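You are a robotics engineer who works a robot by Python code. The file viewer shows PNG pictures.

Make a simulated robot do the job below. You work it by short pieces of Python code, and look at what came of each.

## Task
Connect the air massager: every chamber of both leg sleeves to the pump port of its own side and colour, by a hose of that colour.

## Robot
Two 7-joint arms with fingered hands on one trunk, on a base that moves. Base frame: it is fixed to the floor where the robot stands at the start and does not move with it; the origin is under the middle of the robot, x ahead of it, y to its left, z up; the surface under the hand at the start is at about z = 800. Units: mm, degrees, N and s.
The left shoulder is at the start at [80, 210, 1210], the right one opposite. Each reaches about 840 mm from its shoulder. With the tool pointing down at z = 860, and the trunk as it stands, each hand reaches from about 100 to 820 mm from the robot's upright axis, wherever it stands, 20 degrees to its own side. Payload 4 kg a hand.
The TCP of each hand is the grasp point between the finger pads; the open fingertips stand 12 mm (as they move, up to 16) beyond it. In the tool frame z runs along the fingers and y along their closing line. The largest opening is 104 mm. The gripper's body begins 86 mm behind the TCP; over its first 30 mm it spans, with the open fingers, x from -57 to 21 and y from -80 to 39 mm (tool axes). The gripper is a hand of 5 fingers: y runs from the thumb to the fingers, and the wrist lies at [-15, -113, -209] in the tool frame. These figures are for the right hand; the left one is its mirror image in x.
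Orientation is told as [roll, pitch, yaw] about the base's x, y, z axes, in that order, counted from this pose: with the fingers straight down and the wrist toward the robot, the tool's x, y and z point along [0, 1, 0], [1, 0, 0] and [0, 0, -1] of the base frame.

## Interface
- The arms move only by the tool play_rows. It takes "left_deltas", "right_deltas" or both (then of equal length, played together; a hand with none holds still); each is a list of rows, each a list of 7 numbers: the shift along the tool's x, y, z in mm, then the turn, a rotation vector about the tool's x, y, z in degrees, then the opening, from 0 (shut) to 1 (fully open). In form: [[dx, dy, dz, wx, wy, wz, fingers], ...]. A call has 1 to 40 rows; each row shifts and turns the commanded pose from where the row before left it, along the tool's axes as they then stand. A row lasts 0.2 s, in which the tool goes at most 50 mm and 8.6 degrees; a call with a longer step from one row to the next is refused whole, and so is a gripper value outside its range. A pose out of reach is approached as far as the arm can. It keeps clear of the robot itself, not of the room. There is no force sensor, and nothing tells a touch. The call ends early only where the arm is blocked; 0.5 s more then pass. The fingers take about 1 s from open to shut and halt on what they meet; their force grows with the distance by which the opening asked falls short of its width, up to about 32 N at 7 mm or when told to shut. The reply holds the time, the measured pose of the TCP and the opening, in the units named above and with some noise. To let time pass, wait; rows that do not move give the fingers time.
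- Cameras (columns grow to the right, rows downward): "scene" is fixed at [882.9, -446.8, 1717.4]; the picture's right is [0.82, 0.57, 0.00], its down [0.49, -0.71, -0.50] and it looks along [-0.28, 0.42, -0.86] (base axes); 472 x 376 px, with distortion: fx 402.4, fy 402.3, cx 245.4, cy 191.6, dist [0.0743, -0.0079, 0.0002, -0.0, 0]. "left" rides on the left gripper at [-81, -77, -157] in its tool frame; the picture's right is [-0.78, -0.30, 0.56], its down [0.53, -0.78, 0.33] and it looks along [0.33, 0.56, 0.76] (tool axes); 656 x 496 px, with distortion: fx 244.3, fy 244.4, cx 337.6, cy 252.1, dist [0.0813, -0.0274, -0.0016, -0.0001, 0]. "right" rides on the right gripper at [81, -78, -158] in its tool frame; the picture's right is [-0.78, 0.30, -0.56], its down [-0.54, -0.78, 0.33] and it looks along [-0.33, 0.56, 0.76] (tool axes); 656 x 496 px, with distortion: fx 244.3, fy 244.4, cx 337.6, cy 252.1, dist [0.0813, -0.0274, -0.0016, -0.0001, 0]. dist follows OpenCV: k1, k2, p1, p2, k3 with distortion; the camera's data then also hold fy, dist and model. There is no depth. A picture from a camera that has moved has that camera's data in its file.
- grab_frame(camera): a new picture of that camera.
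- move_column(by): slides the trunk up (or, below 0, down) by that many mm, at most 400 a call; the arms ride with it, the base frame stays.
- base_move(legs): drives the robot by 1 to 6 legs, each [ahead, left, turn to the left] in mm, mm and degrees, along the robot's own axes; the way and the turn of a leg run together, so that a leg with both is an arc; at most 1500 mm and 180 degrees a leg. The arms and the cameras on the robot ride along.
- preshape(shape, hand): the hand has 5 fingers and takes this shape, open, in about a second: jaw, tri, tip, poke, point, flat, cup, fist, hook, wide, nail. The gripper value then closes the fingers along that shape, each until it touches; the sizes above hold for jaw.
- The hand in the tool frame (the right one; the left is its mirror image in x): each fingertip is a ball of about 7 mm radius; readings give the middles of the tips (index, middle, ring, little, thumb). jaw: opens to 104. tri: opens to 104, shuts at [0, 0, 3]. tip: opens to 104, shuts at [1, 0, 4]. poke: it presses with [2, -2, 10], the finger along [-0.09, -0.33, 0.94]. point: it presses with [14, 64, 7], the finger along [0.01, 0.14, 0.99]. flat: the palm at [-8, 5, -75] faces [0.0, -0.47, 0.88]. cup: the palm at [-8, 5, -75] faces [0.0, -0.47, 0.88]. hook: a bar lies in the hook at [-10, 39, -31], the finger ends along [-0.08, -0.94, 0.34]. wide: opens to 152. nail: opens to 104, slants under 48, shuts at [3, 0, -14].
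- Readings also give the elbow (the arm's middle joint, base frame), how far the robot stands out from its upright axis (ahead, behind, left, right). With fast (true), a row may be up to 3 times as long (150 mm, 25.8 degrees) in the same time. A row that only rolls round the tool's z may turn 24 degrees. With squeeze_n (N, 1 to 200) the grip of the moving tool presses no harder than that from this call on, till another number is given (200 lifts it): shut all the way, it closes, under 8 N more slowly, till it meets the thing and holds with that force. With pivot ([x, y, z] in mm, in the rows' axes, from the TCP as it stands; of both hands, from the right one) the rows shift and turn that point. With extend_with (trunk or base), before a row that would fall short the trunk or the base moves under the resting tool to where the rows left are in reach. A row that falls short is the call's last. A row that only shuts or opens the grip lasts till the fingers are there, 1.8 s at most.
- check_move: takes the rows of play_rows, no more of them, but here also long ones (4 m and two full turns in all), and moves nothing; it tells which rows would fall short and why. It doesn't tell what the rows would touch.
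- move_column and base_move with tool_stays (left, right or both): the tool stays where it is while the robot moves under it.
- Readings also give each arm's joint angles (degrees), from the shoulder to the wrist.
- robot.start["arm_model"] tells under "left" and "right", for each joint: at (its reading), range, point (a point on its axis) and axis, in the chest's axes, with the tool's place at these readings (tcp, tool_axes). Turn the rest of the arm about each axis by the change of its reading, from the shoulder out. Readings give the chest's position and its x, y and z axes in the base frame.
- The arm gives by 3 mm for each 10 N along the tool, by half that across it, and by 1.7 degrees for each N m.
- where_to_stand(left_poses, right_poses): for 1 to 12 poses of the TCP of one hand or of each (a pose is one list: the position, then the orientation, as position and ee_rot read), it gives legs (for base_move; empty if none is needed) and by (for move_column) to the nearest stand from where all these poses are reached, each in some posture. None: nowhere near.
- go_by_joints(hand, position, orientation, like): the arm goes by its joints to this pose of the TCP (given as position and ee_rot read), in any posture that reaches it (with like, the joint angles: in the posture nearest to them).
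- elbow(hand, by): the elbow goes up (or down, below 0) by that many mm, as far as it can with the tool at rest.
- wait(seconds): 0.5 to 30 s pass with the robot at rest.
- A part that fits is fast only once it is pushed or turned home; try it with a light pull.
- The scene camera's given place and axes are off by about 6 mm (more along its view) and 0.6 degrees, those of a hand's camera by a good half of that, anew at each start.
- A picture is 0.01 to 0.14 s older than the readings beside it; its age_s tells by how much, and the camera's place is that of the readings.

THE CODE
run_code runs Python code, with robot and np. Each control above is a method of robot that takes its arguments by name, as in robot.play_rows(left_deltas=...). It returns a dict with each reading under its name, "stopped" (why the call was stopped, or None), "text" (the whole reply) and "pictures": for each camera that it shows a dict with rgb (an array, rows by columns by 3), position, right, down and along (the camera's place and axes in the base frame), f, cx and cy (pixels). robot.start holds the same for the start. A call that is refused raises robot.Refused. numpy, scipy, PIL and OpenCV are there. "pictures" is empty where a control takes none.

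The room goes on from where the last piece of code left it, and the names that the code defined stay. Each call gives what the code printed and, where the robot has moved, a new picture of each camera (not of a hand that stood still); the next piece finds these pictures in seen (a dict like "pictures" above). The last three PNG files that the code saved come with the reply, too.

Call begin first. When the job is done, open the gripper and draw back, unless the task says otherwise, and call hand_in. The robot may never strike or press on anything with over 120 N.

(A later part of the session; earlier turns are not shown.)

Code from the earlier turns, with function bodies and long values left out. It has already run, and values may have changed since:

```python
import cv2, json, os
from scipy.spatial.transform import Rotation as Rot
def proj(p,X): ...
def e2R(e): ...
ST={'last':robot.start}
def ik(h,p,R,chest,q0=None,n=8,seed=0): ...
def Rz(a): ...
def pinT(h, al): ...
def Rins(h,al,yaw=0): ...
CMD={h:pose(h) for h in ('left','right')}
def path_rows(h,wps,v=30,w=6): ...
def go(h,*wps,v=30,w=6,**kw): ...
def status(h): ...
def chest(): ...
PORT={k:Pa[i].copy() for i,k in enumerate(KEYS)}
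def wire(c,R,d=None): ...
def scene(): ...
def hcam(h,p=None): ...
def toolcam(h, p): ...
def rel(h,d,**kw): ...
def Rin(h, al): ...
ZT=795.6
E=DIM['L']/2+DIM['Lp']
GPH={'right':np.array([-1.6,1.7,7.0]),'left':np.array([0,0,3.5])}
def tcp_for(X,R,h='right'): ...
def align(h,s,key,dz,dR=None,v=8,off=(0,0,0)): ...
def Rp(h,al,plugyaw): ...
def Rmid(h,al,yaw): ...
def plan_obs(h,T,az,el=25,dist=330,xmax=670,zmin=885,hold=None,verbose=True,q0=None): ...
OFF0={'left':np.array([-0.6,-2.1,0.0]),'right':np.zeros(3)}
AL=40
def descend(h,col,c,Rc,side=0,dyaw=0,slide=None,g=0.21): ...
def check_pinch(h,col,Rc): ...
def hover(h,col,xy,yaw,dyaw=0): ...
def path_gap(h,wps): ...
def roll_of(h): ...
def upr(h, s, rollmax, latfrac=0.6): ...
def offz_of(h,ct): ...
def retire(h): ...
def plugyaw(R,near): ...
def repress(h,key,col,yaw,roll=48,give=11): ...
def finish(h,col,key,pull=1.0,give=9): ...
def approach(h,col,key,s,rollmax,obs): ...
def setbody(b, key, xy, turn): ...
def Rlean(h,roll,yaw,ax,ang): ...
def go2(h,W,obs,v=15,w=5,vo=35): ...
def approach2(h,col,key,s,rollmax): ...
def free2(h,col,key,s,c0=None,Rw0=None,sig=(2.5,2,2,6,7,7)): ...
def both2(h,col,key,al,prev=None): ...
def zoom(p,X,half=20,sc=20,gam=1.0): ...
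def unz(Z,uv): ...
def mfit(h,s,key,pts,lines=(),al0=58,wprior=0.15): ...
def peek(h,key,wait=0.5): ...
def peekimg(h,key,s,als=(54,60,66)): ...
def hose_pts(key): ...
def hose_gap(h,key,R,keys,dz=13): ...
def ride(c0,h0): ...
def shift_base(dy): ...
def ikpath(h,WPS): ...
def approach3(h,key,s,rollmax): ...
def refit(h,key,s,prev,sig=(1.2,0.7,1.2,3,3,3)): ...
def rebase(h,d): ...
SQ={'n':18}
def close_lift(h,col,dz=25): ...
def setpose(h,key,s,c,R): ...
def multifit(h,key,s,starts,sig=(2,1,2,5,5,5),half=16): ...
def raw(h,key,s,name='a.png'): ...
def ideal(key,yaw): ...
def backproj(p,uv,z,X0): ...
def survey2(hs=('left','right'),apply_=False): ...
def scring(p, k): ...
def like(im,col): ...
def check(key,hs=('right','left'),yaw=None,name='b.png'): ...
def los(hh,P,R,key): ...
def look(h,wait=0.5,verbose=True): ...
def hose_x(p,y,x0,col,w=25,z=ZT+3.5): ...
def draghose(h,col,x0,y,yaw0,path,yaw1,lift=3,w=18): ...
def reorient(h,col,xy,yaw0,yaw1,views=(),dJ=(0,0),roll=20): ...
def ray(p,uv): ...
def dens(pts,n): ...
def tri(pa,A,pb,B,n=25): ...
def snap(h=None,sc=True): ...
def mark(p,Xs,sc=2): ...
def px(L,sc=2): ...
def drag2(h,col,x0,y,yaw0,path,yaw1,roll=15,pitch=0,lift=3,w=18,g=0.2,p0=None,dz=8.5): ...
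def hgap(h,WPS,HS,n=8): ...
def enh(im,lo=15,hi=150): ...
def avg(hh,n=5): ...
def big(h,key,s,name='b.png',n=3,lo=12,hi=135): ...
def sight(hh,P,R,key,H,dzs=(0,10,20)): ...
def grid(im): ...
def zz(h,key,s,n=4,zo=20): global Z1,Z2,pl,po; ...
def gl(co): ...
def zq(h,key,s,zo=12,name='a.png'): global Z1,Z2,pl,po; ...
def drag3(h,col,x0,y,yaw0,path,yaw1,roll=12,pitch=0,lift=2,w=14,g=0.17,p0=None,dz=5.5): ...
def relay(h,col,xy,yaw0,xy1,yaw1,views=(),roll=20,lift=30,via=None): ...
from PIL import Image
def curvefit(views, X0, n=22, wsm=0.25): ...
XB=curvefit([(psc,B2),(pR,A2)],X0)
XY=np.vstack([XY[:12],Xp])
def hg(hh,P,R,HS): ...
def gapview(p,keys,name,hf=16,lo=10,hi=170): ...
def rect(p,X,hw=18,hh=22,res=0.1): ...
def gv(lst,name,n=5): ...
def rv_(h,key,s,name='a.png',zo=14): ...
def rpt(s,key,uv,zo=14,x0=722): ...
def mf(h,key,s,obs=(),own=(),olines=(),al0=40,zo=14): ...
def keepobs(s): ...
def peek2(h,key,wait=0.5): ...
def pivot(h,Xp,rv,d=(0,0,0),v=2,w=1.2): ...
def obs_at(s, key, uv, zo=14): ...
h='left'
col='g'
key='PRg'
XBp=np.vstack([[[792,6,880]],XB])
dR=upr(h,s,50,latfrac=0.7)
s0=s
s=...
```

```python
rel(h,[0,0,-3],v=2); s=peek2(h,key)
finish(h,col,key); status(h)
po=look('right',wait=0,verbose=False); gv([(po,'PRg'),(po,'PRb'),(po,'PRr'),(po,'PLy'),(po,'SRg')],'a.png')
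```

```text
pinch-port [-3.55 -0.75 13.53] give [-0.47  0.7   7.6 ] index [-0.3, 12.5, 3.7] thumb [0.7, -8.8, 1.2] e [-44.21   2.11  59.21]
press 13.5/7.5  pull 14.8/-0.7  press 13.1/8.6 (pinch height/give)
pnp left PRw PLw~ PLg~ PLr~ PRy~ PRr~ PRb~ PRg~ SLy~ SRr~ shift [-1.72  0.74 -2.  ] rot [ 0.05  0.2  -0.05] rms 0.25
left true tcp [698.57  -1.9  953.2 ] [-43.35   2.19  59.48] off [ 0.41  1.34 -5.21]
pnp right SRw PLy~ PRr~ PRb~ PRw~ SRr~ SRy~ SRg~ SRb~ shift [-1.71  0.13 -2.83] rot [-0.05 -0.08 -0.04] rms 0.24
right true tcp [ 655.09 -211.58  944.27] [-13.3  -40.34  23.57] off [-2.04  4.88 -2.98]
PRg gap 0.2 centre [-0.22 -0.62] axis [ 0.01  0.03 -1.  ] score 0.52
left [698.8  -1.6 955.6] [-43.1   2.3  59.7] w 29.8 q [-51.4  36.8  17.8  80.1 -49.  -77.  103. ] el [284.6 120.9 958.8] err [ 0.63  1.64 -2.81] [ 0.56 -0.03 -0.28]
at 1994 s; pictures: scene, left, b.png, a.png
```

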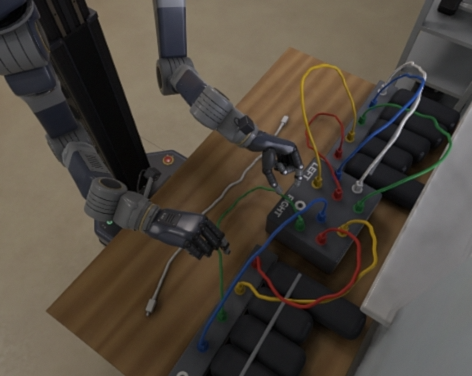

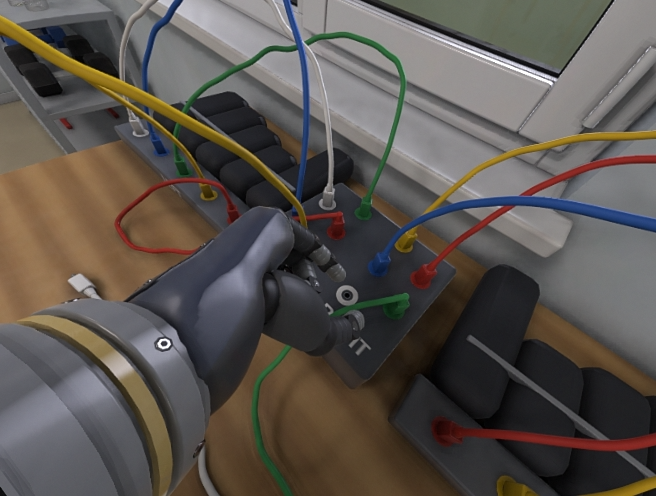

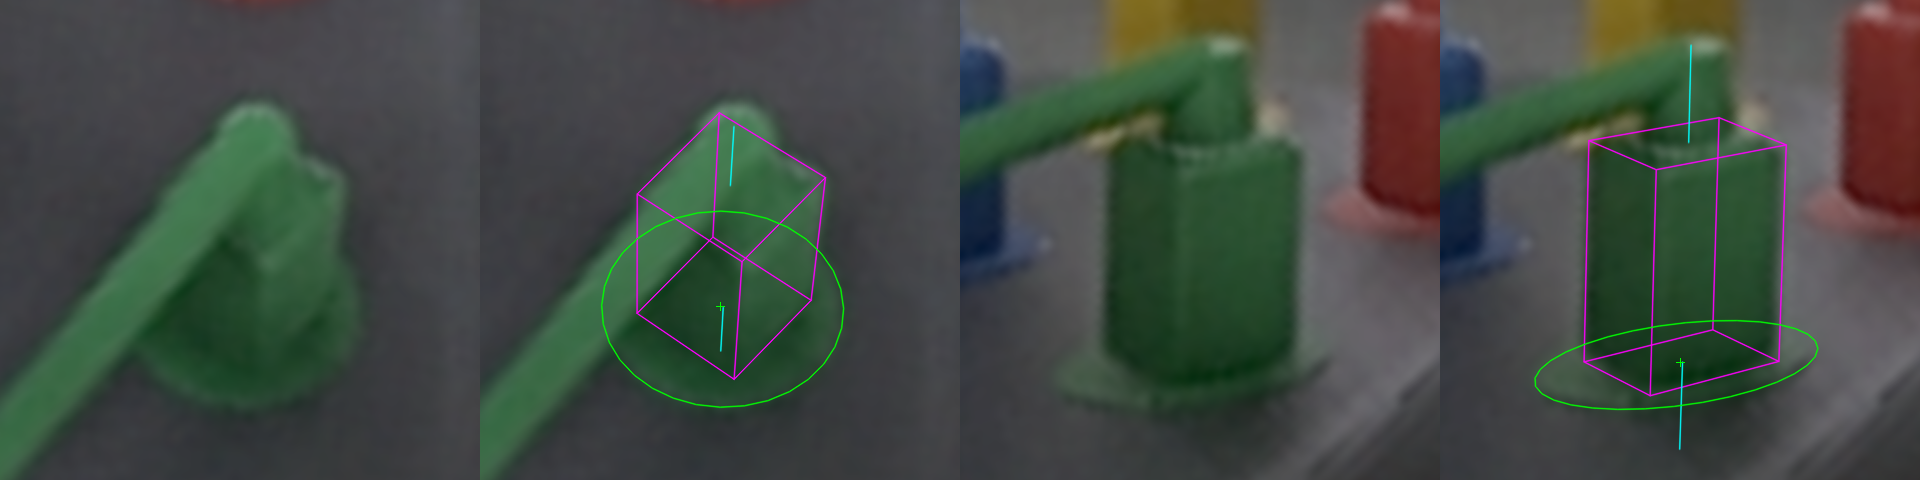

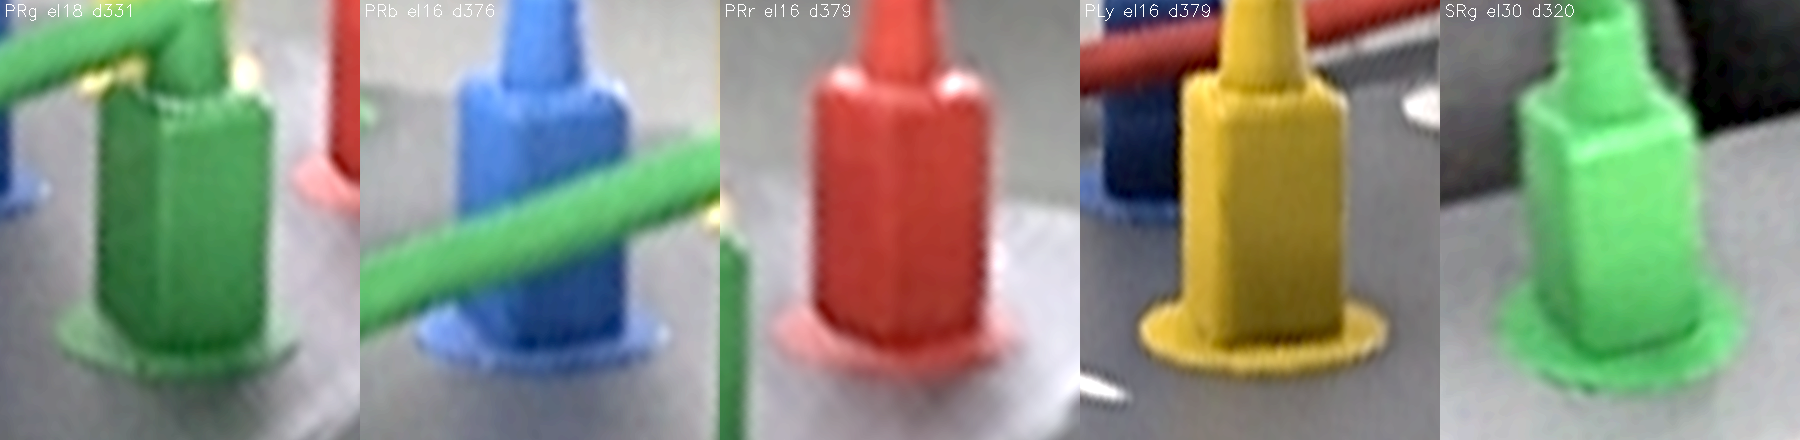

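```python
WL=[(CMD['left'][0]+[-70,10,25],CMD['left'][1]),(np.array([520,60,1000.]),e2R([-30,-5,25])),(np.array([520,110,990.]),e2R([-25,-5,5]))]
WR=[(CMD['right'][0]+[-50,-50,40],CMD['right'][1]),(np.array([560,-350,1000.]),e2R([25,-10,0]))]
print(hgap('left',[(P+R@GPH['left'],R) for P,R in WL],[XY,XBp]),path_gap('left',WL),path_gap('right',WR))
print(go2('right',WR,WL,v=20,w=6,vo=20)); status('left'); status('right'); snap()
```

```text
[[ 28.  89.]
 [ 62. 165.]
 [ 71. 262.]] (112, 988) (105, 976)
True
left [520.6 111.5 988.7] [-24.4  -5.    4.9] w 29.8 q [-38.5  12.1  25.5 131.9   2.7 -95.5  24.7] el [213.8 218.4 913.6] err [ 0.6  1.5 -1.3] [ 0.6   0.05 -0.05]
right [ 561.8 -347.7 1001.3] [ 25.  -10.1   0.6] w 32.6 q [  52.6   33.9   -2.    97.2   54.1 -104.2  -17.4] el [ 279.3 -288.   950.4] err [1.8 2.3 1.3] [ 0.  -0.1  0.6]
at 1998 s; pictures: scene, right, left, a.png, b.png, c.png
```

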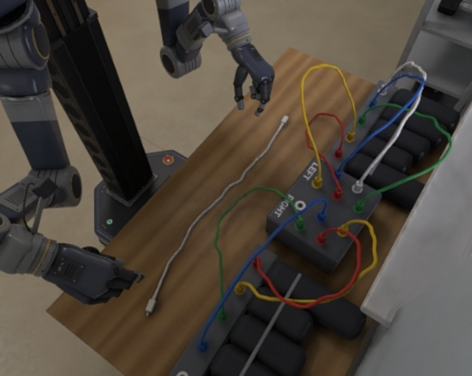

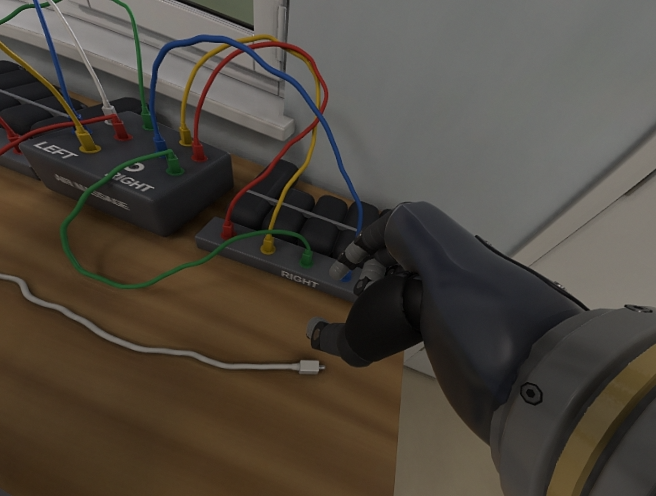

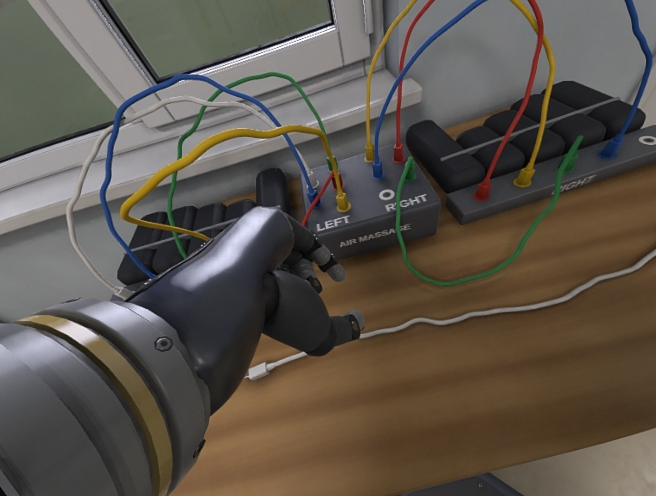

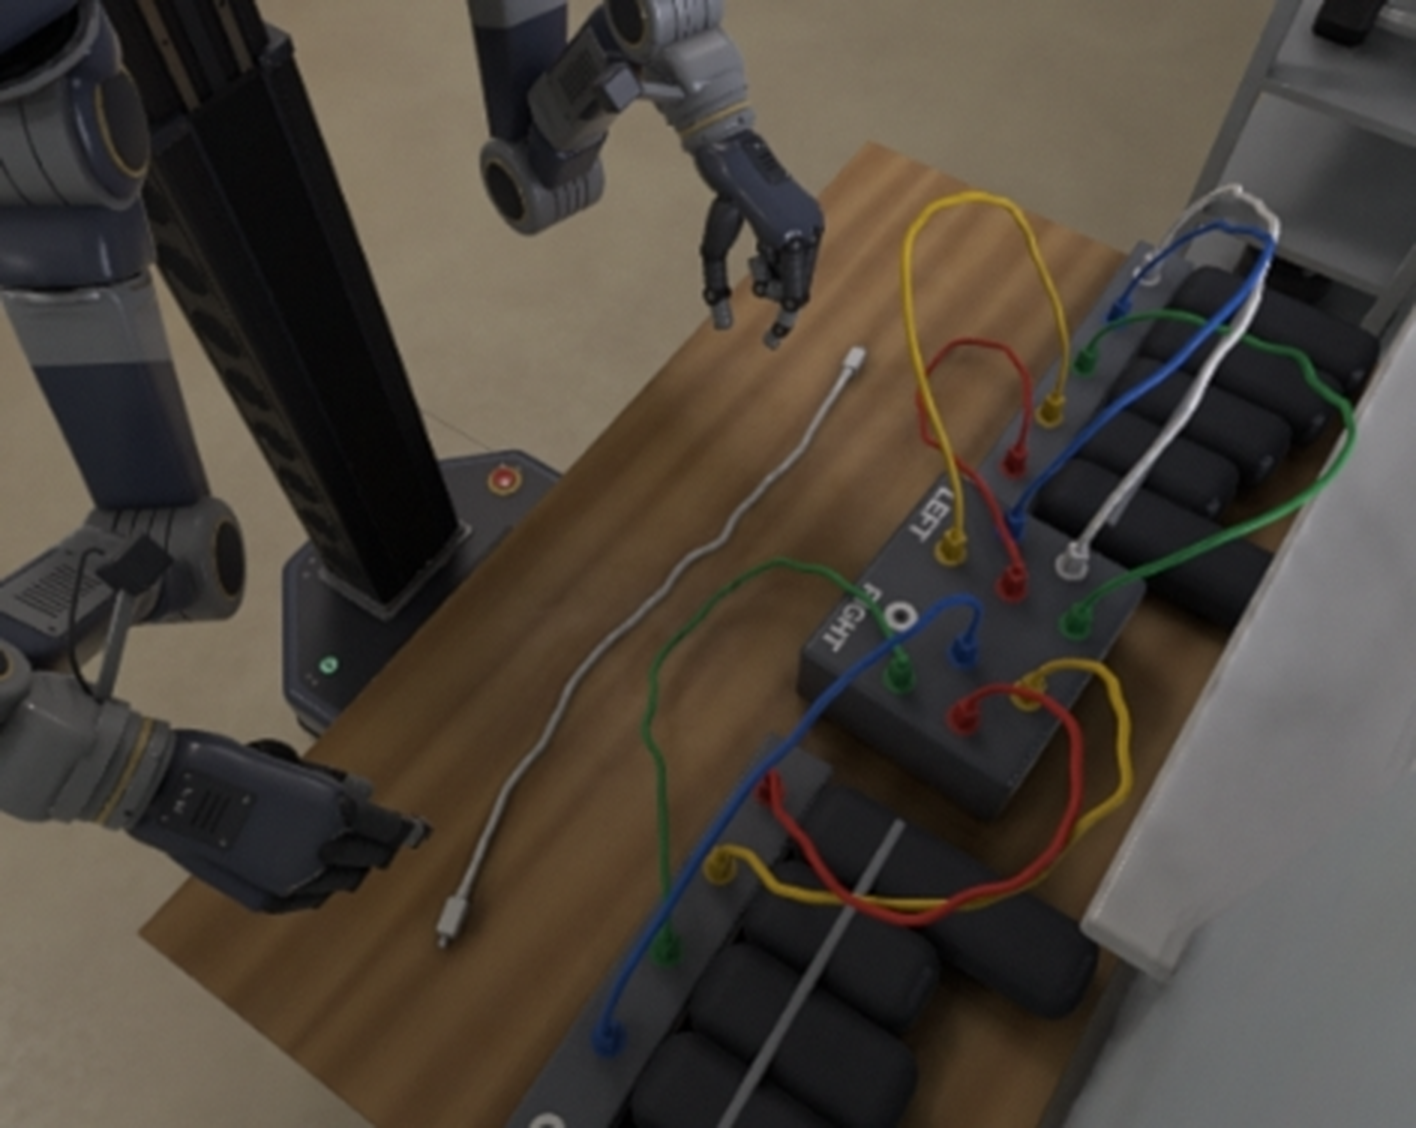

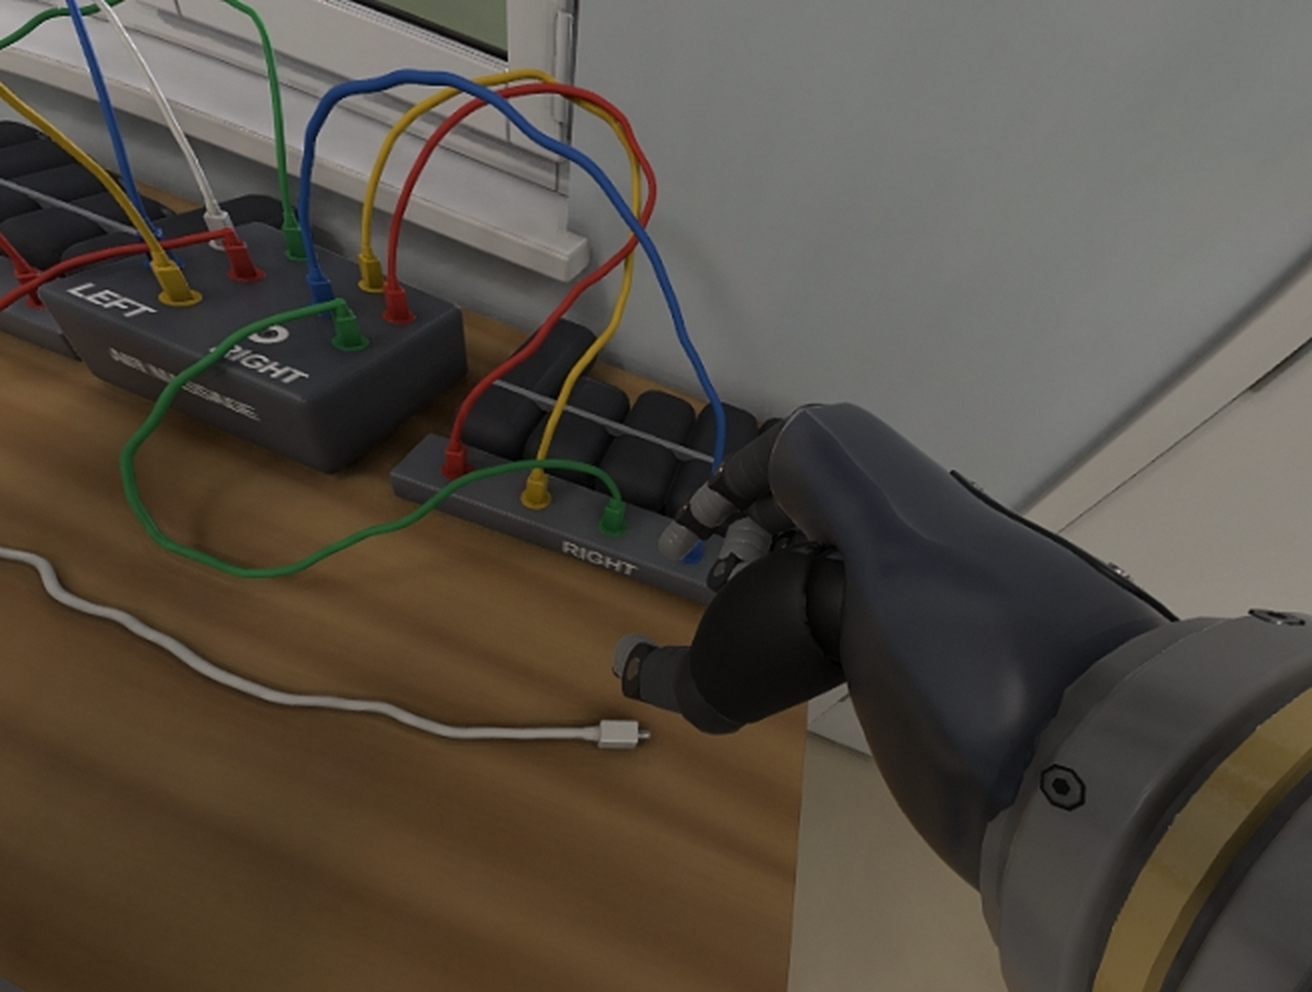

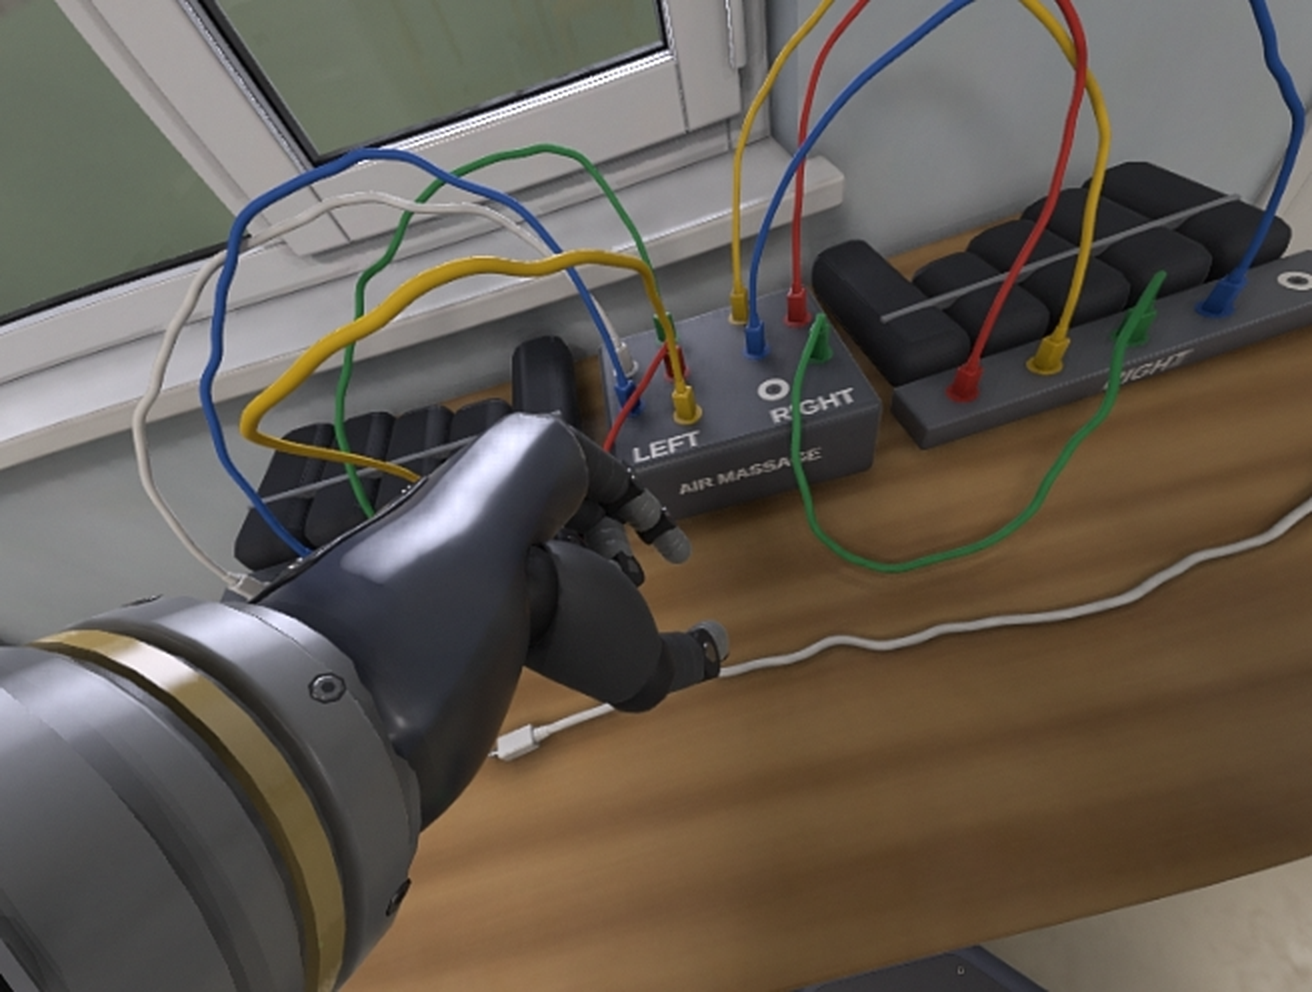

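```python
survey2(('left',))
pLc=look('left',wait=0); pRc=look('right',wait=0); psc=scene()
A_=np.array([(820,318),(806,350),(798,400),(797,460),(808,515),(830,548),(860,564),(895,569),(950,556),(1000,537),(1035,505),(1065,455),(1105,405),(1118,350),(1140,305),(1163,275),(1150,305)])/2-0.25
B_=np.array([(342,303),(290,316),(240,338),(185,378),(150,420),(127,455),(133,500),(165,547),(215,567),(260,574),(305,565),(350,540),(420,515),(460,482),(510,468),(560,463),(600,474),(617,500)])/2-0.25
C_=np.array([(898,655),(890,625),(860,595),(825,570),(780,563),(740,580),(700,615),(660,660),(648,725),(660,770),(661,830),(666,900),(667,930)])/3-0.33
X0=[(762,-39,915),(730,-20,905),(690,-5,885),(650,5,860),(620,0,830),(605,-40,805),(610,-110,805),(640,-170,835),(675,-220,875),(705,-265,890),(723,-290,858)]
XG2=curvefit([(pLc,A_),(pRc,B_),(psc,C_)],X0,n=24); print(XG2.round(),np.linalg.norm(np.diff(XG2,axis=0),axis=1).sum())
print('dist to PRw axis',np.linalg.norm(dens(XG2,300)[:,:2]-PORT['PRw'][:2],axis=1).min())
for y_ in (50,65,80,90):
    for rl in (30,42):
        R=Rins('left',rl,y_); P=tcp_for(PORT['PRw']+[0,0,13],R,'left'); print(y_,rl,hg('left',P,R,[XG2,XBp,XY]))
```

```text
left ['PRw', 'PLw', 'PLr', 'PLy', 'PRr', 'PRb', 'PRg'] SRr~(0.2,-0.8)
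pnp left PRw PLw~ PLr~ PLy~ PRr~ PRb~ PRg~ SRr~ shift [-0.73 -0.69  0.16] rot [ 0.07 -0.02  0.01] rms 0.13
left true tcp [520.41 111.9  989.26] [-24.33  -5.11   4.89] off [ 0.41  1.9  -0.74]
pnp right PRg~ SRr~ SRy~ SRg~ shift [-0.74 -0.48  0.04] rot [-0.14 -0.    0.11] rms 0.09
right true tcp [ 561.51 -347.65  999.99] [ 25.08 -10.11   0.5 ] off [ 1.51  2.35 -0.01]
[[ 762.  -39.  915.]
 [ 745.  -25.  909.]
 [ 725.  -12.  902.]
 [ 704.   -1.  894.]
 [ 684.    8.  883.]
 [ 663.   15.  870.]
 [ 641.   19.  855.]
 [ 619.   18.  840.]
 [ 599.    3.  824.]
 [ 586.  -22.  813.]
 [ 582.  -47.  810.]
 [ 582.  -72.  813.]
 [ 582.  -94.  820.]
 [ 586. -115.  831.]
 [ 596. -133.  844.]
 [ 609. -151.  858.]
 [ 620. -170.  870.]
 [ 636. -187.  882.]
 [ 655. -200.  894.]
 [ 673. -220.  902.]
 [ 689. -242.  905.]
 [ 703. -262.  900.]
 [ 716. -277.  883.]
 [ 723. -290.  858.]] 597.7486849139581
dist to PRw axis 23.04626776359448
50 30 [-3, 35, 14]
50 42 [-3, 35, 6]
65 30 [-1, 38, 18]
65 42 [-1, 39, 19]
80 30 [0, 43, 27]
80 42 [0, 43, 34]
90 30 [1, 34, 34]
90 42 [1, 45, 44]
at 1998 s; pictures: none, as the robot has not moved
```

```python
shift_base(-100); status('left'); status('right')
h='right'; col='w'; key='SRw'; yaw=-73
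XBp=np.vstack([[[792,6,880]],XB+[3,0,0],[[724,-361,826]]])
for y_ in (-65,-73,-80):
    R=Rins(h,42,y_); P=tcp_for(PORT[key]+[0,0,13],R,h); print(y_,hg(h,P,R,[XBp,XG2]),ik(h,P,R,chest(),q0=[10,16,-3,90,-26,-57,90],n=1)[0].round())
Rh=Rins(h,44,yaw); Ph=tcp_for(PORT[key]+[-3,0,44],Rh,h)
XH=np.array([[724,-430,890],[712,-400,950],[690,-330,965],[660,-230,935],[625,-120,880],[585,0,820],[555,100,800]])
for az in (124,132,140):
    Po,Ro=plan_obs('left',PORT[key]+[0,0,15],az,19,350,680,940,hold=(Ph,Rh),q0=[5,27,-54,79,9,11,-12]); print('  ',hg('left',Po,Ro,[XH,XG2,XBp,XY]),sight('left',Po,Ro,key,XH),sight('left',Po,Ro,key,XG2))
```

```text
None [105.0, -57.8, -0.2]
left err [0.9  2.28 0.3 ] [ 0.69  0.16 -0.06]
right err [1.15 2.93 0.2 ] [ 0.1 -0.3  0.5]
left [521.2   8.3 990.3] [-24.3  -4.9   4.8] w 29.8 q [-38.5  12.1  25.5 132.    2.6 -95.6  24.7] el [216.1 117.5 915.2] err [0.9  2.28 0.3 ] [ 0.69  0.16 -0.06]
right [ 560.8 -451.1 1000.2] [ 25.1 -10.3   0.4] w 32.6 q [  52.6   33.9   -1.9   97.1   54.1 -104.2  -17.5] el [ 278.5 -387.3  951.2] err [1.15 2.93 0.2 ] [ 0.1 -0.3  0.5]
-65 [43, 115] [ 15.  19.   5.  80.  -6. -46.  61.]
-73 [42, 114] [  6.  19.  11.  80. -19. -48.  75.]
-80 [41, 109] [ -2.  21.  17.  79. -30. -50.  86.]
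obs left [ 662. -263. 1046.] [  80.  -24. -114.] q [  9.  46. -71.  80.  -1.   1. -21.] cost 0.7 dist 372 az 125 el 20 gap 60 low 939
   [76, 111, 72, 168] [59.6, 50.8, 41.9] [76.6, 77.8, 77.7]
obs left [ 668. -282.  994.] [ 48. -50. -93.] q [  0.  40. -60.  71.  12.   4.  -7.] cost 0.2 dist 359 az 133 el 20 gap 60 low 940
   [14, 71, 61, 181] [59.2, 50.6, 41.7] [93.4, 94.3, 95.7]
obs left [ 663. -276.  964.] [ 29. -53. -69.] q [-19.  27. -29.  73.   4.  -4.  -8.] cost 0.4 dist 357 az 138 el 20 gap 60 low 940
   [-2, 46, 67, 215] [59.2, 50.6, 41.7] [102.7, 103.3, 104.4]
at 2000 s; pictures: scene, right, left
```

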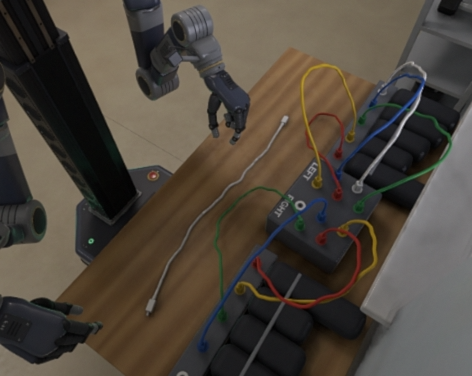

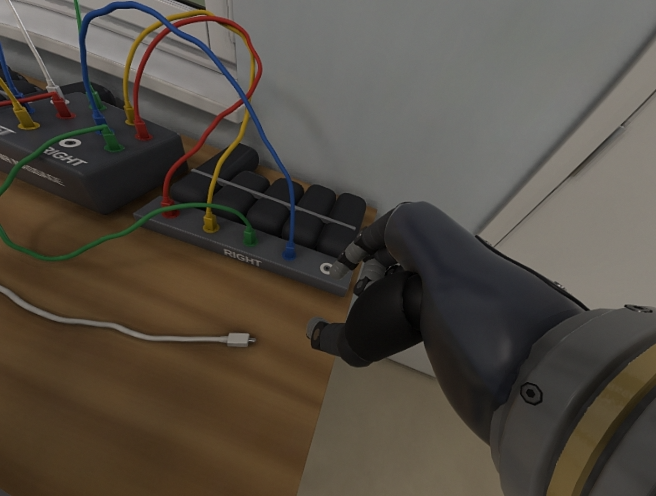

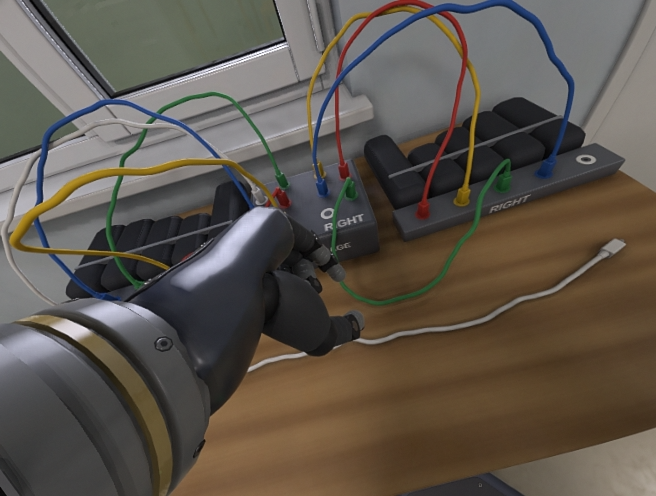

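```python
survey2(('left',))
Po,Ro=plan_obs('left',PORT[key]+[0,0,15],127,19,350,680,942,hold=(Ph,Rh),q0=[9,46,-71,80,-1,1,-21]); print('  ',hg('left',Po,Ro,[XH,XG2,XBp,XY]))
Pw=np.array([585,-10,1075.]); Rl0=CMD['left'][1]; rv=Rot.from_matrix(Rl0.T@Ro).as_rotvec(); Rm2=Rl0@Rot.from_rotvec(0.5*rv).as_matrix()
WPS=[([550,-10,1030],Rm2),(Pw+Ro@GPH['left'],Ro)]
print(ikpath('left',WPS),hgap('left',WPS,[XY,XG2,XBp]))
WL=[(tcp_for(X,R,'left'),R) for X,R in WPS]
rows,end=path_rows('left',WL+[(Po,Ro)],30,7); t=robot.check_move(left_deltas=rows[:40])['text']; print(len(rows),t[:200])
xy=np.array([576,-358.]); yw=-70
Rpk=Rp(h,AL,yw); print(hg(h,tcp_for(np.r_[xy,ZT+8],Rpk,h),Rpk,[XG2]),hg(h,tcp_for(np.r_[xy,878],Rpk,h),Rpk,[XG2]))
```

```text
left ['PLw', 'PLr', 'PRr', 'PRb', 'PRw'] SRw(1.5,-1.1) SRr~(0.5,-0.3) SRy~(0.7,-0.2)
obs left [ 663. -264. 1038.] [  74.  -32. -110.] q [  6.  43. -66.  79.   2.   0. -18.] cost 0.5 dist 370 az 128 el 20 gap 60 low 941
   [66, 113, 71, 173]
[550, -10, 1030] [-24.  -7.  12. 133.  25. -50. -28.] 0.0 13.8
[ 589.12  -12.4  1074.73] [   1.    6.    7.  114.   84.  -67. -116.] 0.0 33.1
True [[105. 162. 218.]
 [105. 182. 190.]]
27 every row is in reach
left fingertips at the last pose, as now bent (base frame): [[661.0, -279.0, 1044.0], [628.0, -232.0, 1050.0], [629.0, -220.0, 1064.0], [628.0, -212.0, 1075.0], [672.0, -244.0, 1
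[96] [97]
at 2000 s; pictures: scene
```

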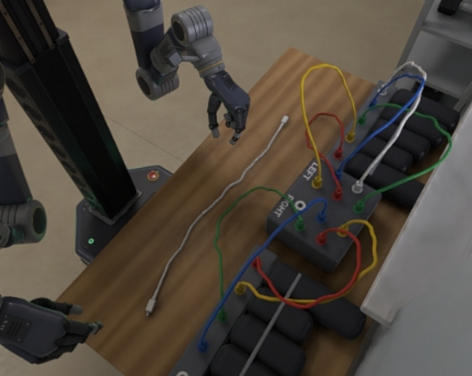

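```python
for k,d_ in (('SRw',(1.3,-0.7)),('SRb',(1.1,-0.6)),('SRg',(0.9,-0.5)),('SRy',(0.7,-0.4)),('SRr',(0.5,-0.3))): PORT[k][:2]+=np.array(d_)
print(go('left',*WL,v=30,w=7)); status('left')
print(path_gap(h,[(tcp_for([xy[0],xy[1],960],e2R([0,-5,0]),h),e2R([0,-5,20])),(tcp_for(np.r_[xy,878],Rpk,h),Rpk)]))
cB,RB_=hover(h,col,xy,yw)
```

```text
True
left [ 585.9   -4.3 1075.3] [  74.2  -31.2 -109.6] w 29.8 q [ -31.1    7.4   41.9  114.3   82.1  -71.2 -117.2] el [200.4 129.8 911.8] err [0.9 5.7 0.3] [ 0.47 -0.06  0.04]
(210, 902)
pnp right SRy~ SRg~ SRb~ shift [-0.89  0.72 -1.69] rot [ 0.08 -0.17 -0.17] rms 0.05
right true tcp [ 578.36 -363.87  878.77] [-50.23   0.04  20.68] off [ 0.38  8.51 -1.52]
right [ 579.2 -367.7  881.2] [-50.3  -0.2  20.8] w 20.6 q [ 35.   -6.1 -33.  113.5 -27.  -53.1 -37.2] el [ 142.7 -248.6  915.4] err [1.22 4.68 0.9 ] [-0.21 -0.29  0.8 ]
plug [ 574.87 -357.04  802.33] yaw -72.8 roll 1.3 pitch 1.0 (0.8, 0.0)
at 2010 s; pictures: scene, right, left, a.png
```

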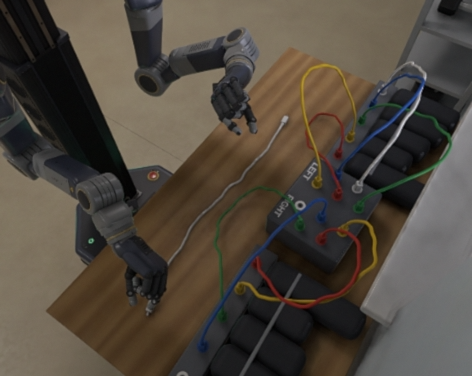

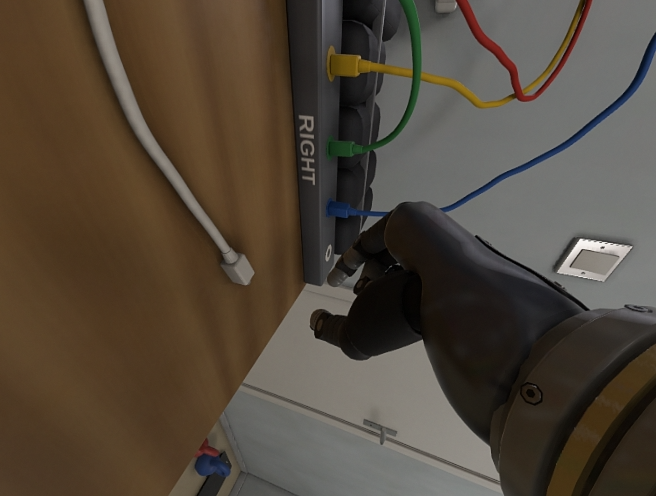

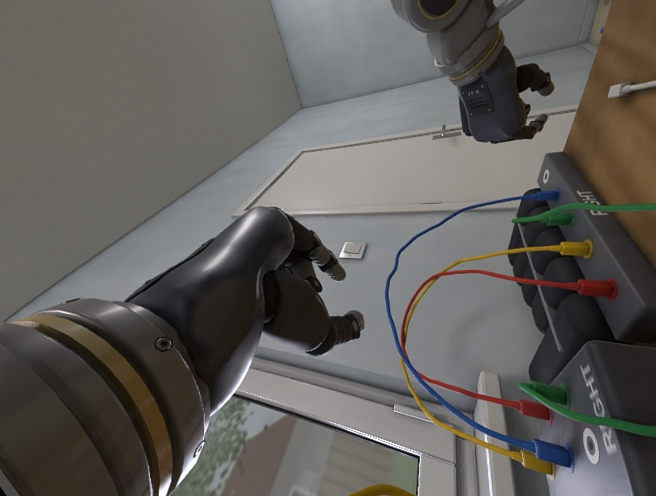

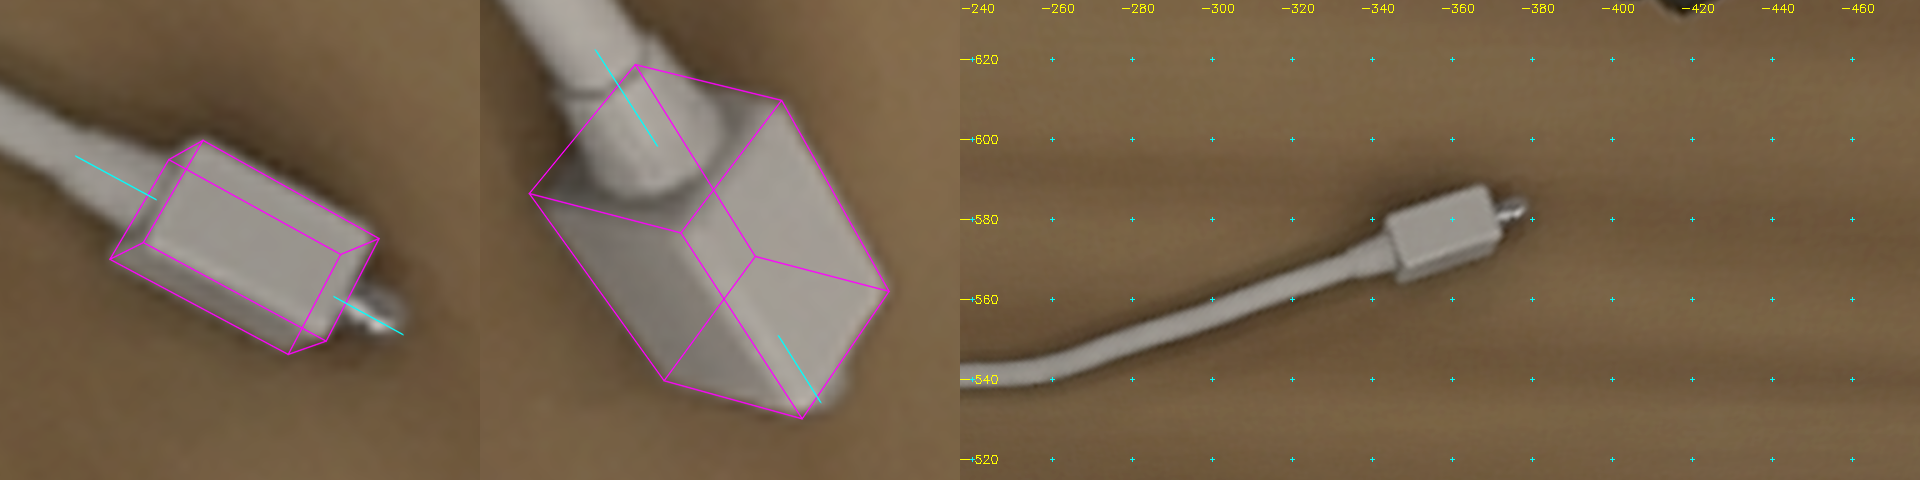

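```python
Rc=Rz(-72.3); c=cB+1.5*Rc[:,0]
d=descend(h,col,c,Rc); Image.fromarray(ST['img']).save('a.png'); status(h)
```

```text
plug from pinch (along, across, up) [ 3.39  0.12 -0.36] (0.5, 1.1) err [0.98 5.19 3.5 ] [-0.35 -0.22  0.6 ]
right [ 572.4 -353.5  810.2] [-50.4  -0.1  18.3] w 20.4 q [ 34.2 -11.6 -33.2 102.7 -40.6 -41.3 -22.6] el [ 113.3 -235.2  918.9] err [0.98 5.19 3.5 ] [-0.35 -0.22  0.6 ]
at 2014 s; pictures: scene, right, a.png
```

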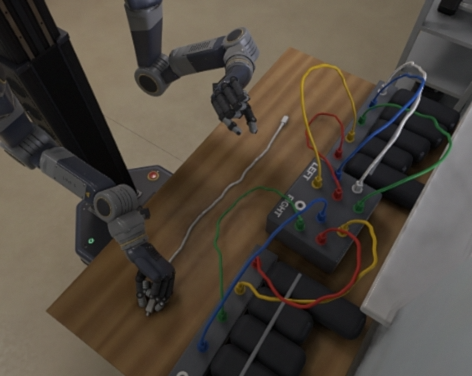

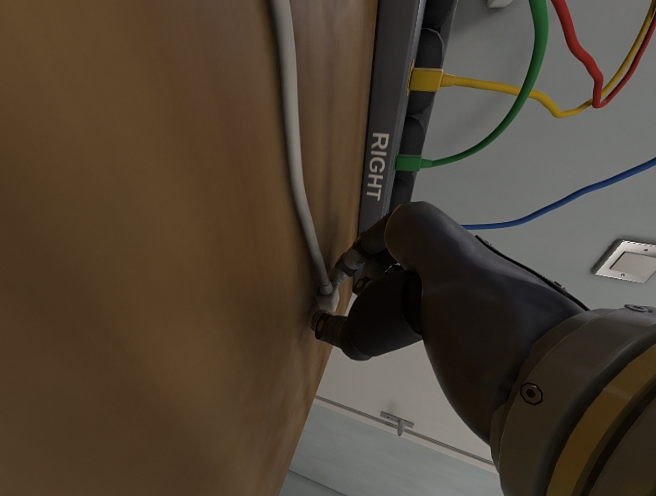

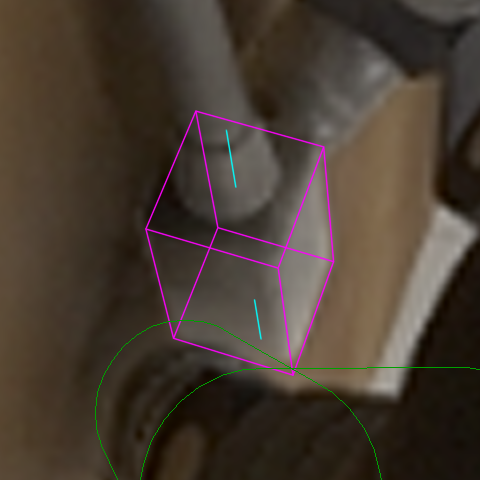

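```python
P_=CMD[h][0].copy(); a=Rc[:,0]
go(h,(P_+[0,0,3],),(P_+3*a+[0,0,3],),(P_+3*a+[0,0,0.6],),v=3); d=check_pinch(h,col,Rc); Image.fromarray(ST['img']).save('a.png')
```

```text
plug from pinch (along, across, up) [ 0.26  0.24 -0.74] (0.45, 0.0) err [0.77 6.85 3.7 ] [-0.35 -0.22  0.6 ]
at 2015 s; pictures: scene, right, a.png
```

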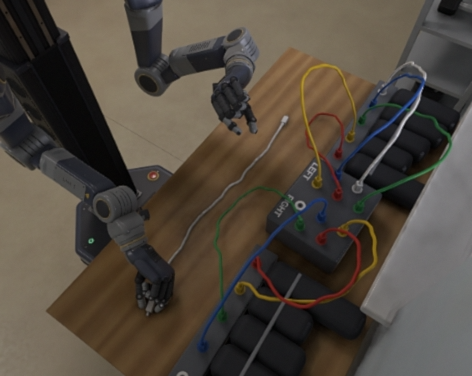

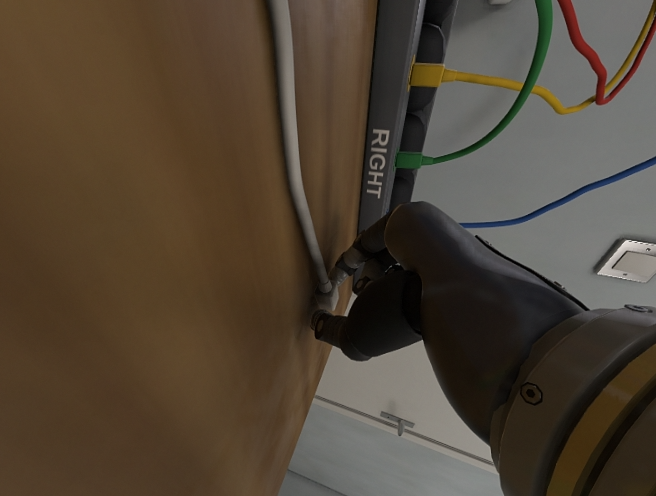

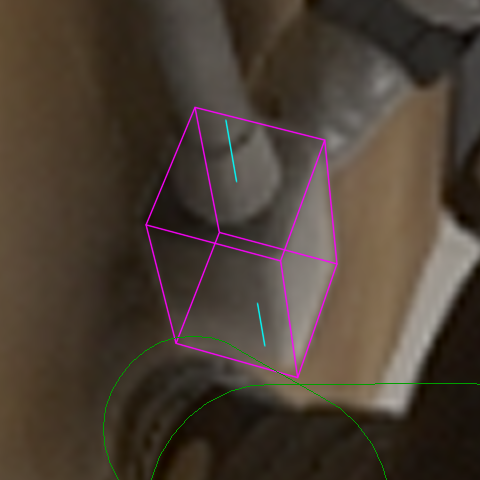

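```python
SQ['n']=24
al=close_lift(h,col); Image.fromarray(ST['img2']).save('a.png'); status(h)
Rn=CMD[h][1]; off=np.array([0.5,6,0])
WPS=[(np.array([585,-365,890])-off,Rn),(np.array([625,-410,990])-off,Rmid(h,44,yaw)),(np.array([700,-433,930])-off,Rins(h,44,yaw)),(PORT[key]+[-2,0,40]-off,Rins(h,40,yaw))]
print(hgap(h,WPS,[XBp,XG2])); W=[(tcp_for(X,R,h),R) for X,R in WPS]; print(path_gap(h,W))
```

```text
held [-2.15 -0.12  3.41] [29.82  6.33] (0.32, 0.0) [1.4, 11.9, 4.7] [0.3, -11.5, 3.8]
right [ 575.6 -355.8  833.2] [-50.2  -0.2  18.3] w 6.9 q [ 33.4 -10.1 -33.2 106.4 -37.3 -45.8 -26.1] el [ 121.7 -239.8  916.7] err [3.27 5.75 0.9 ] [-0.13 -0.25  0.6 ]
[[117.  95.]
 [111.  86.]
 [ 61.  95.]
 [ 48. 120.]]
(190, 853)
at 2019 s; pictures: scene, right, a.png
```

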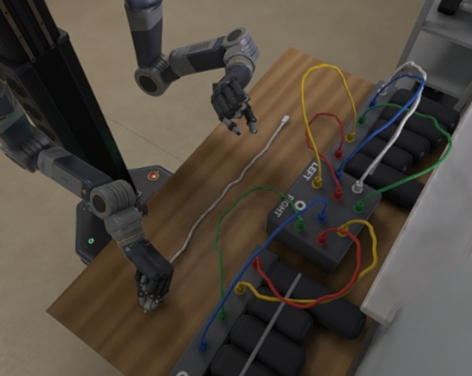

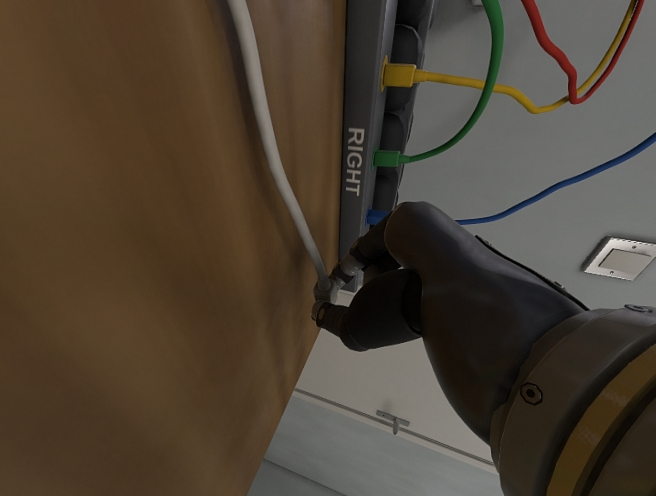

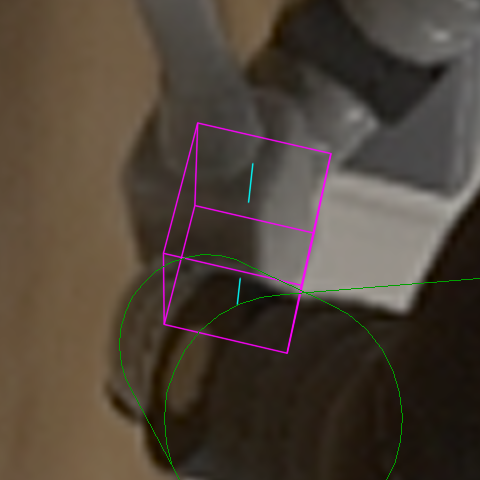

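```python
p=hcam(h); pt=toolcam(h,p)
i1,Z=zoom(pt,GPH[h],24,16,gam=0.9); i2=i1.copy()
for al_,c_ in ((42,(255,0,255)),):
    for cc,(A,B) in wire(GPH[h]+1.0*pinT(h,al_),Rin(h,al_)):
        a_,b_=[(proj(pt,X).ravel()-Z[:2]+0.5)*Z[2] for X in (A,B)]; cv2.line(i2,tuple(a_.round().astype(int)),tuple(b_.round().astype(int)),cc,1)
Image.fromarray(np.hstack([i1,i2])).save('a.png'); print(ST['last'][h+'_fingertips'])
```

```text
[[1.4, 11.9, 4.7], [-8.6, -2.3, -59.6], [-25.8, -4.0, -66.2], [-37.2, -5.6, -71.0], [0.3, -11.5, 3.8]]
at 2019 s; pictures: a.png
```

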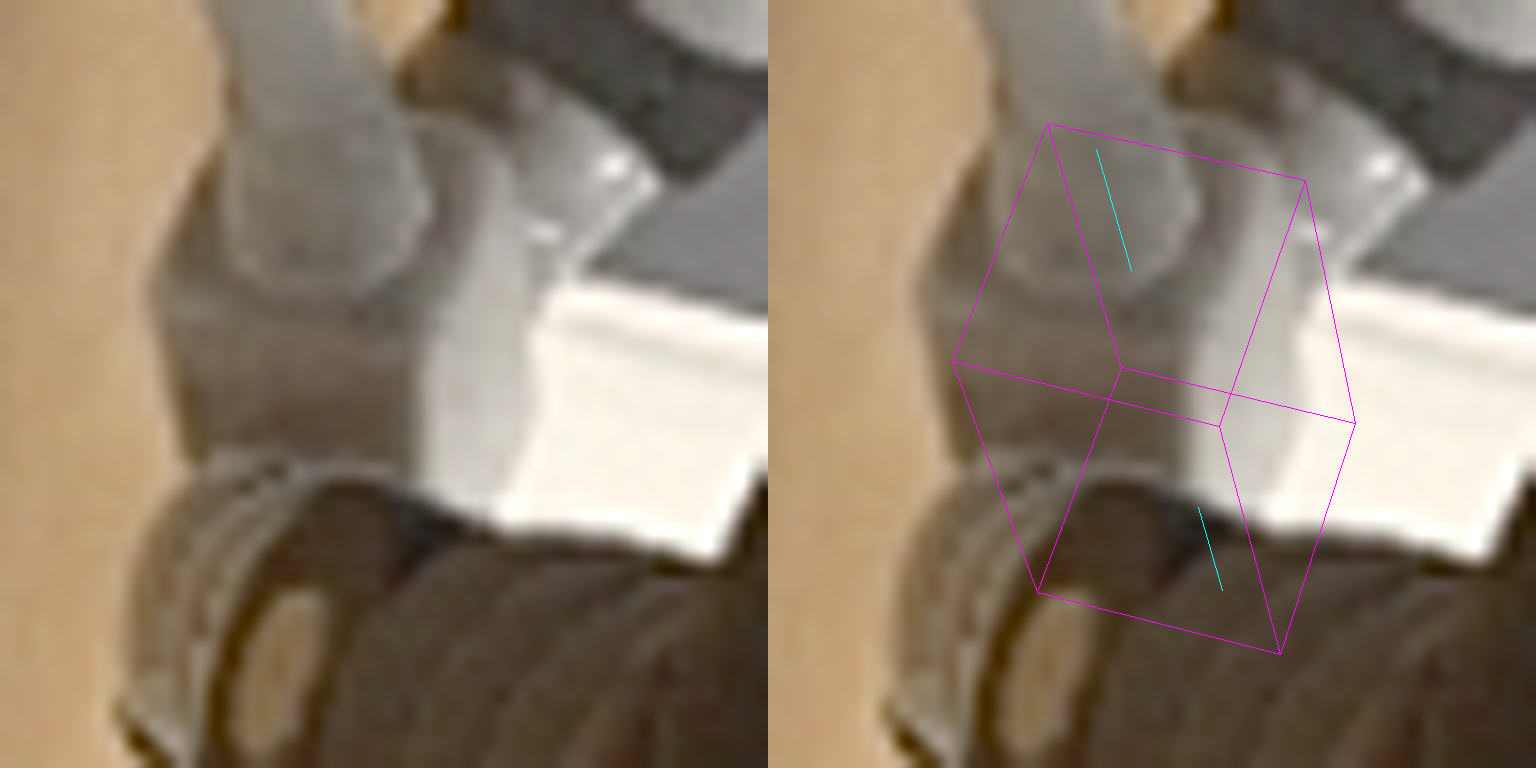

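```python
ok=go(h,*W[:3],v=22,w=7); print(ok)
if ok:
    ok=go2(h,[W[3]],[(Po+[-25,90,20]-np.array([0,6,0]),Ro),(Po-np.array([0,6,0]),Ro)],v=12,vo=45); print(ok)
    s=peek(h,key); rv_(h,key,s,zo=22); print(s['po']['pnp'],s['p']['pnp'])
```

```text
True
True
pinch-port [-0.55  0.16 42.11] give [0.55 3.15 0.99] index [1.5, 11.4, 3.9] thumb [0.8, -12.2, 3.1] e [ 40.27  -0.13 -72.59]
obs right dir [-0.79 -0.61  0.  ] el 17 (14.3 px/mm)
True True
at 2029 s; pictures: scene, right, left, a.png
```

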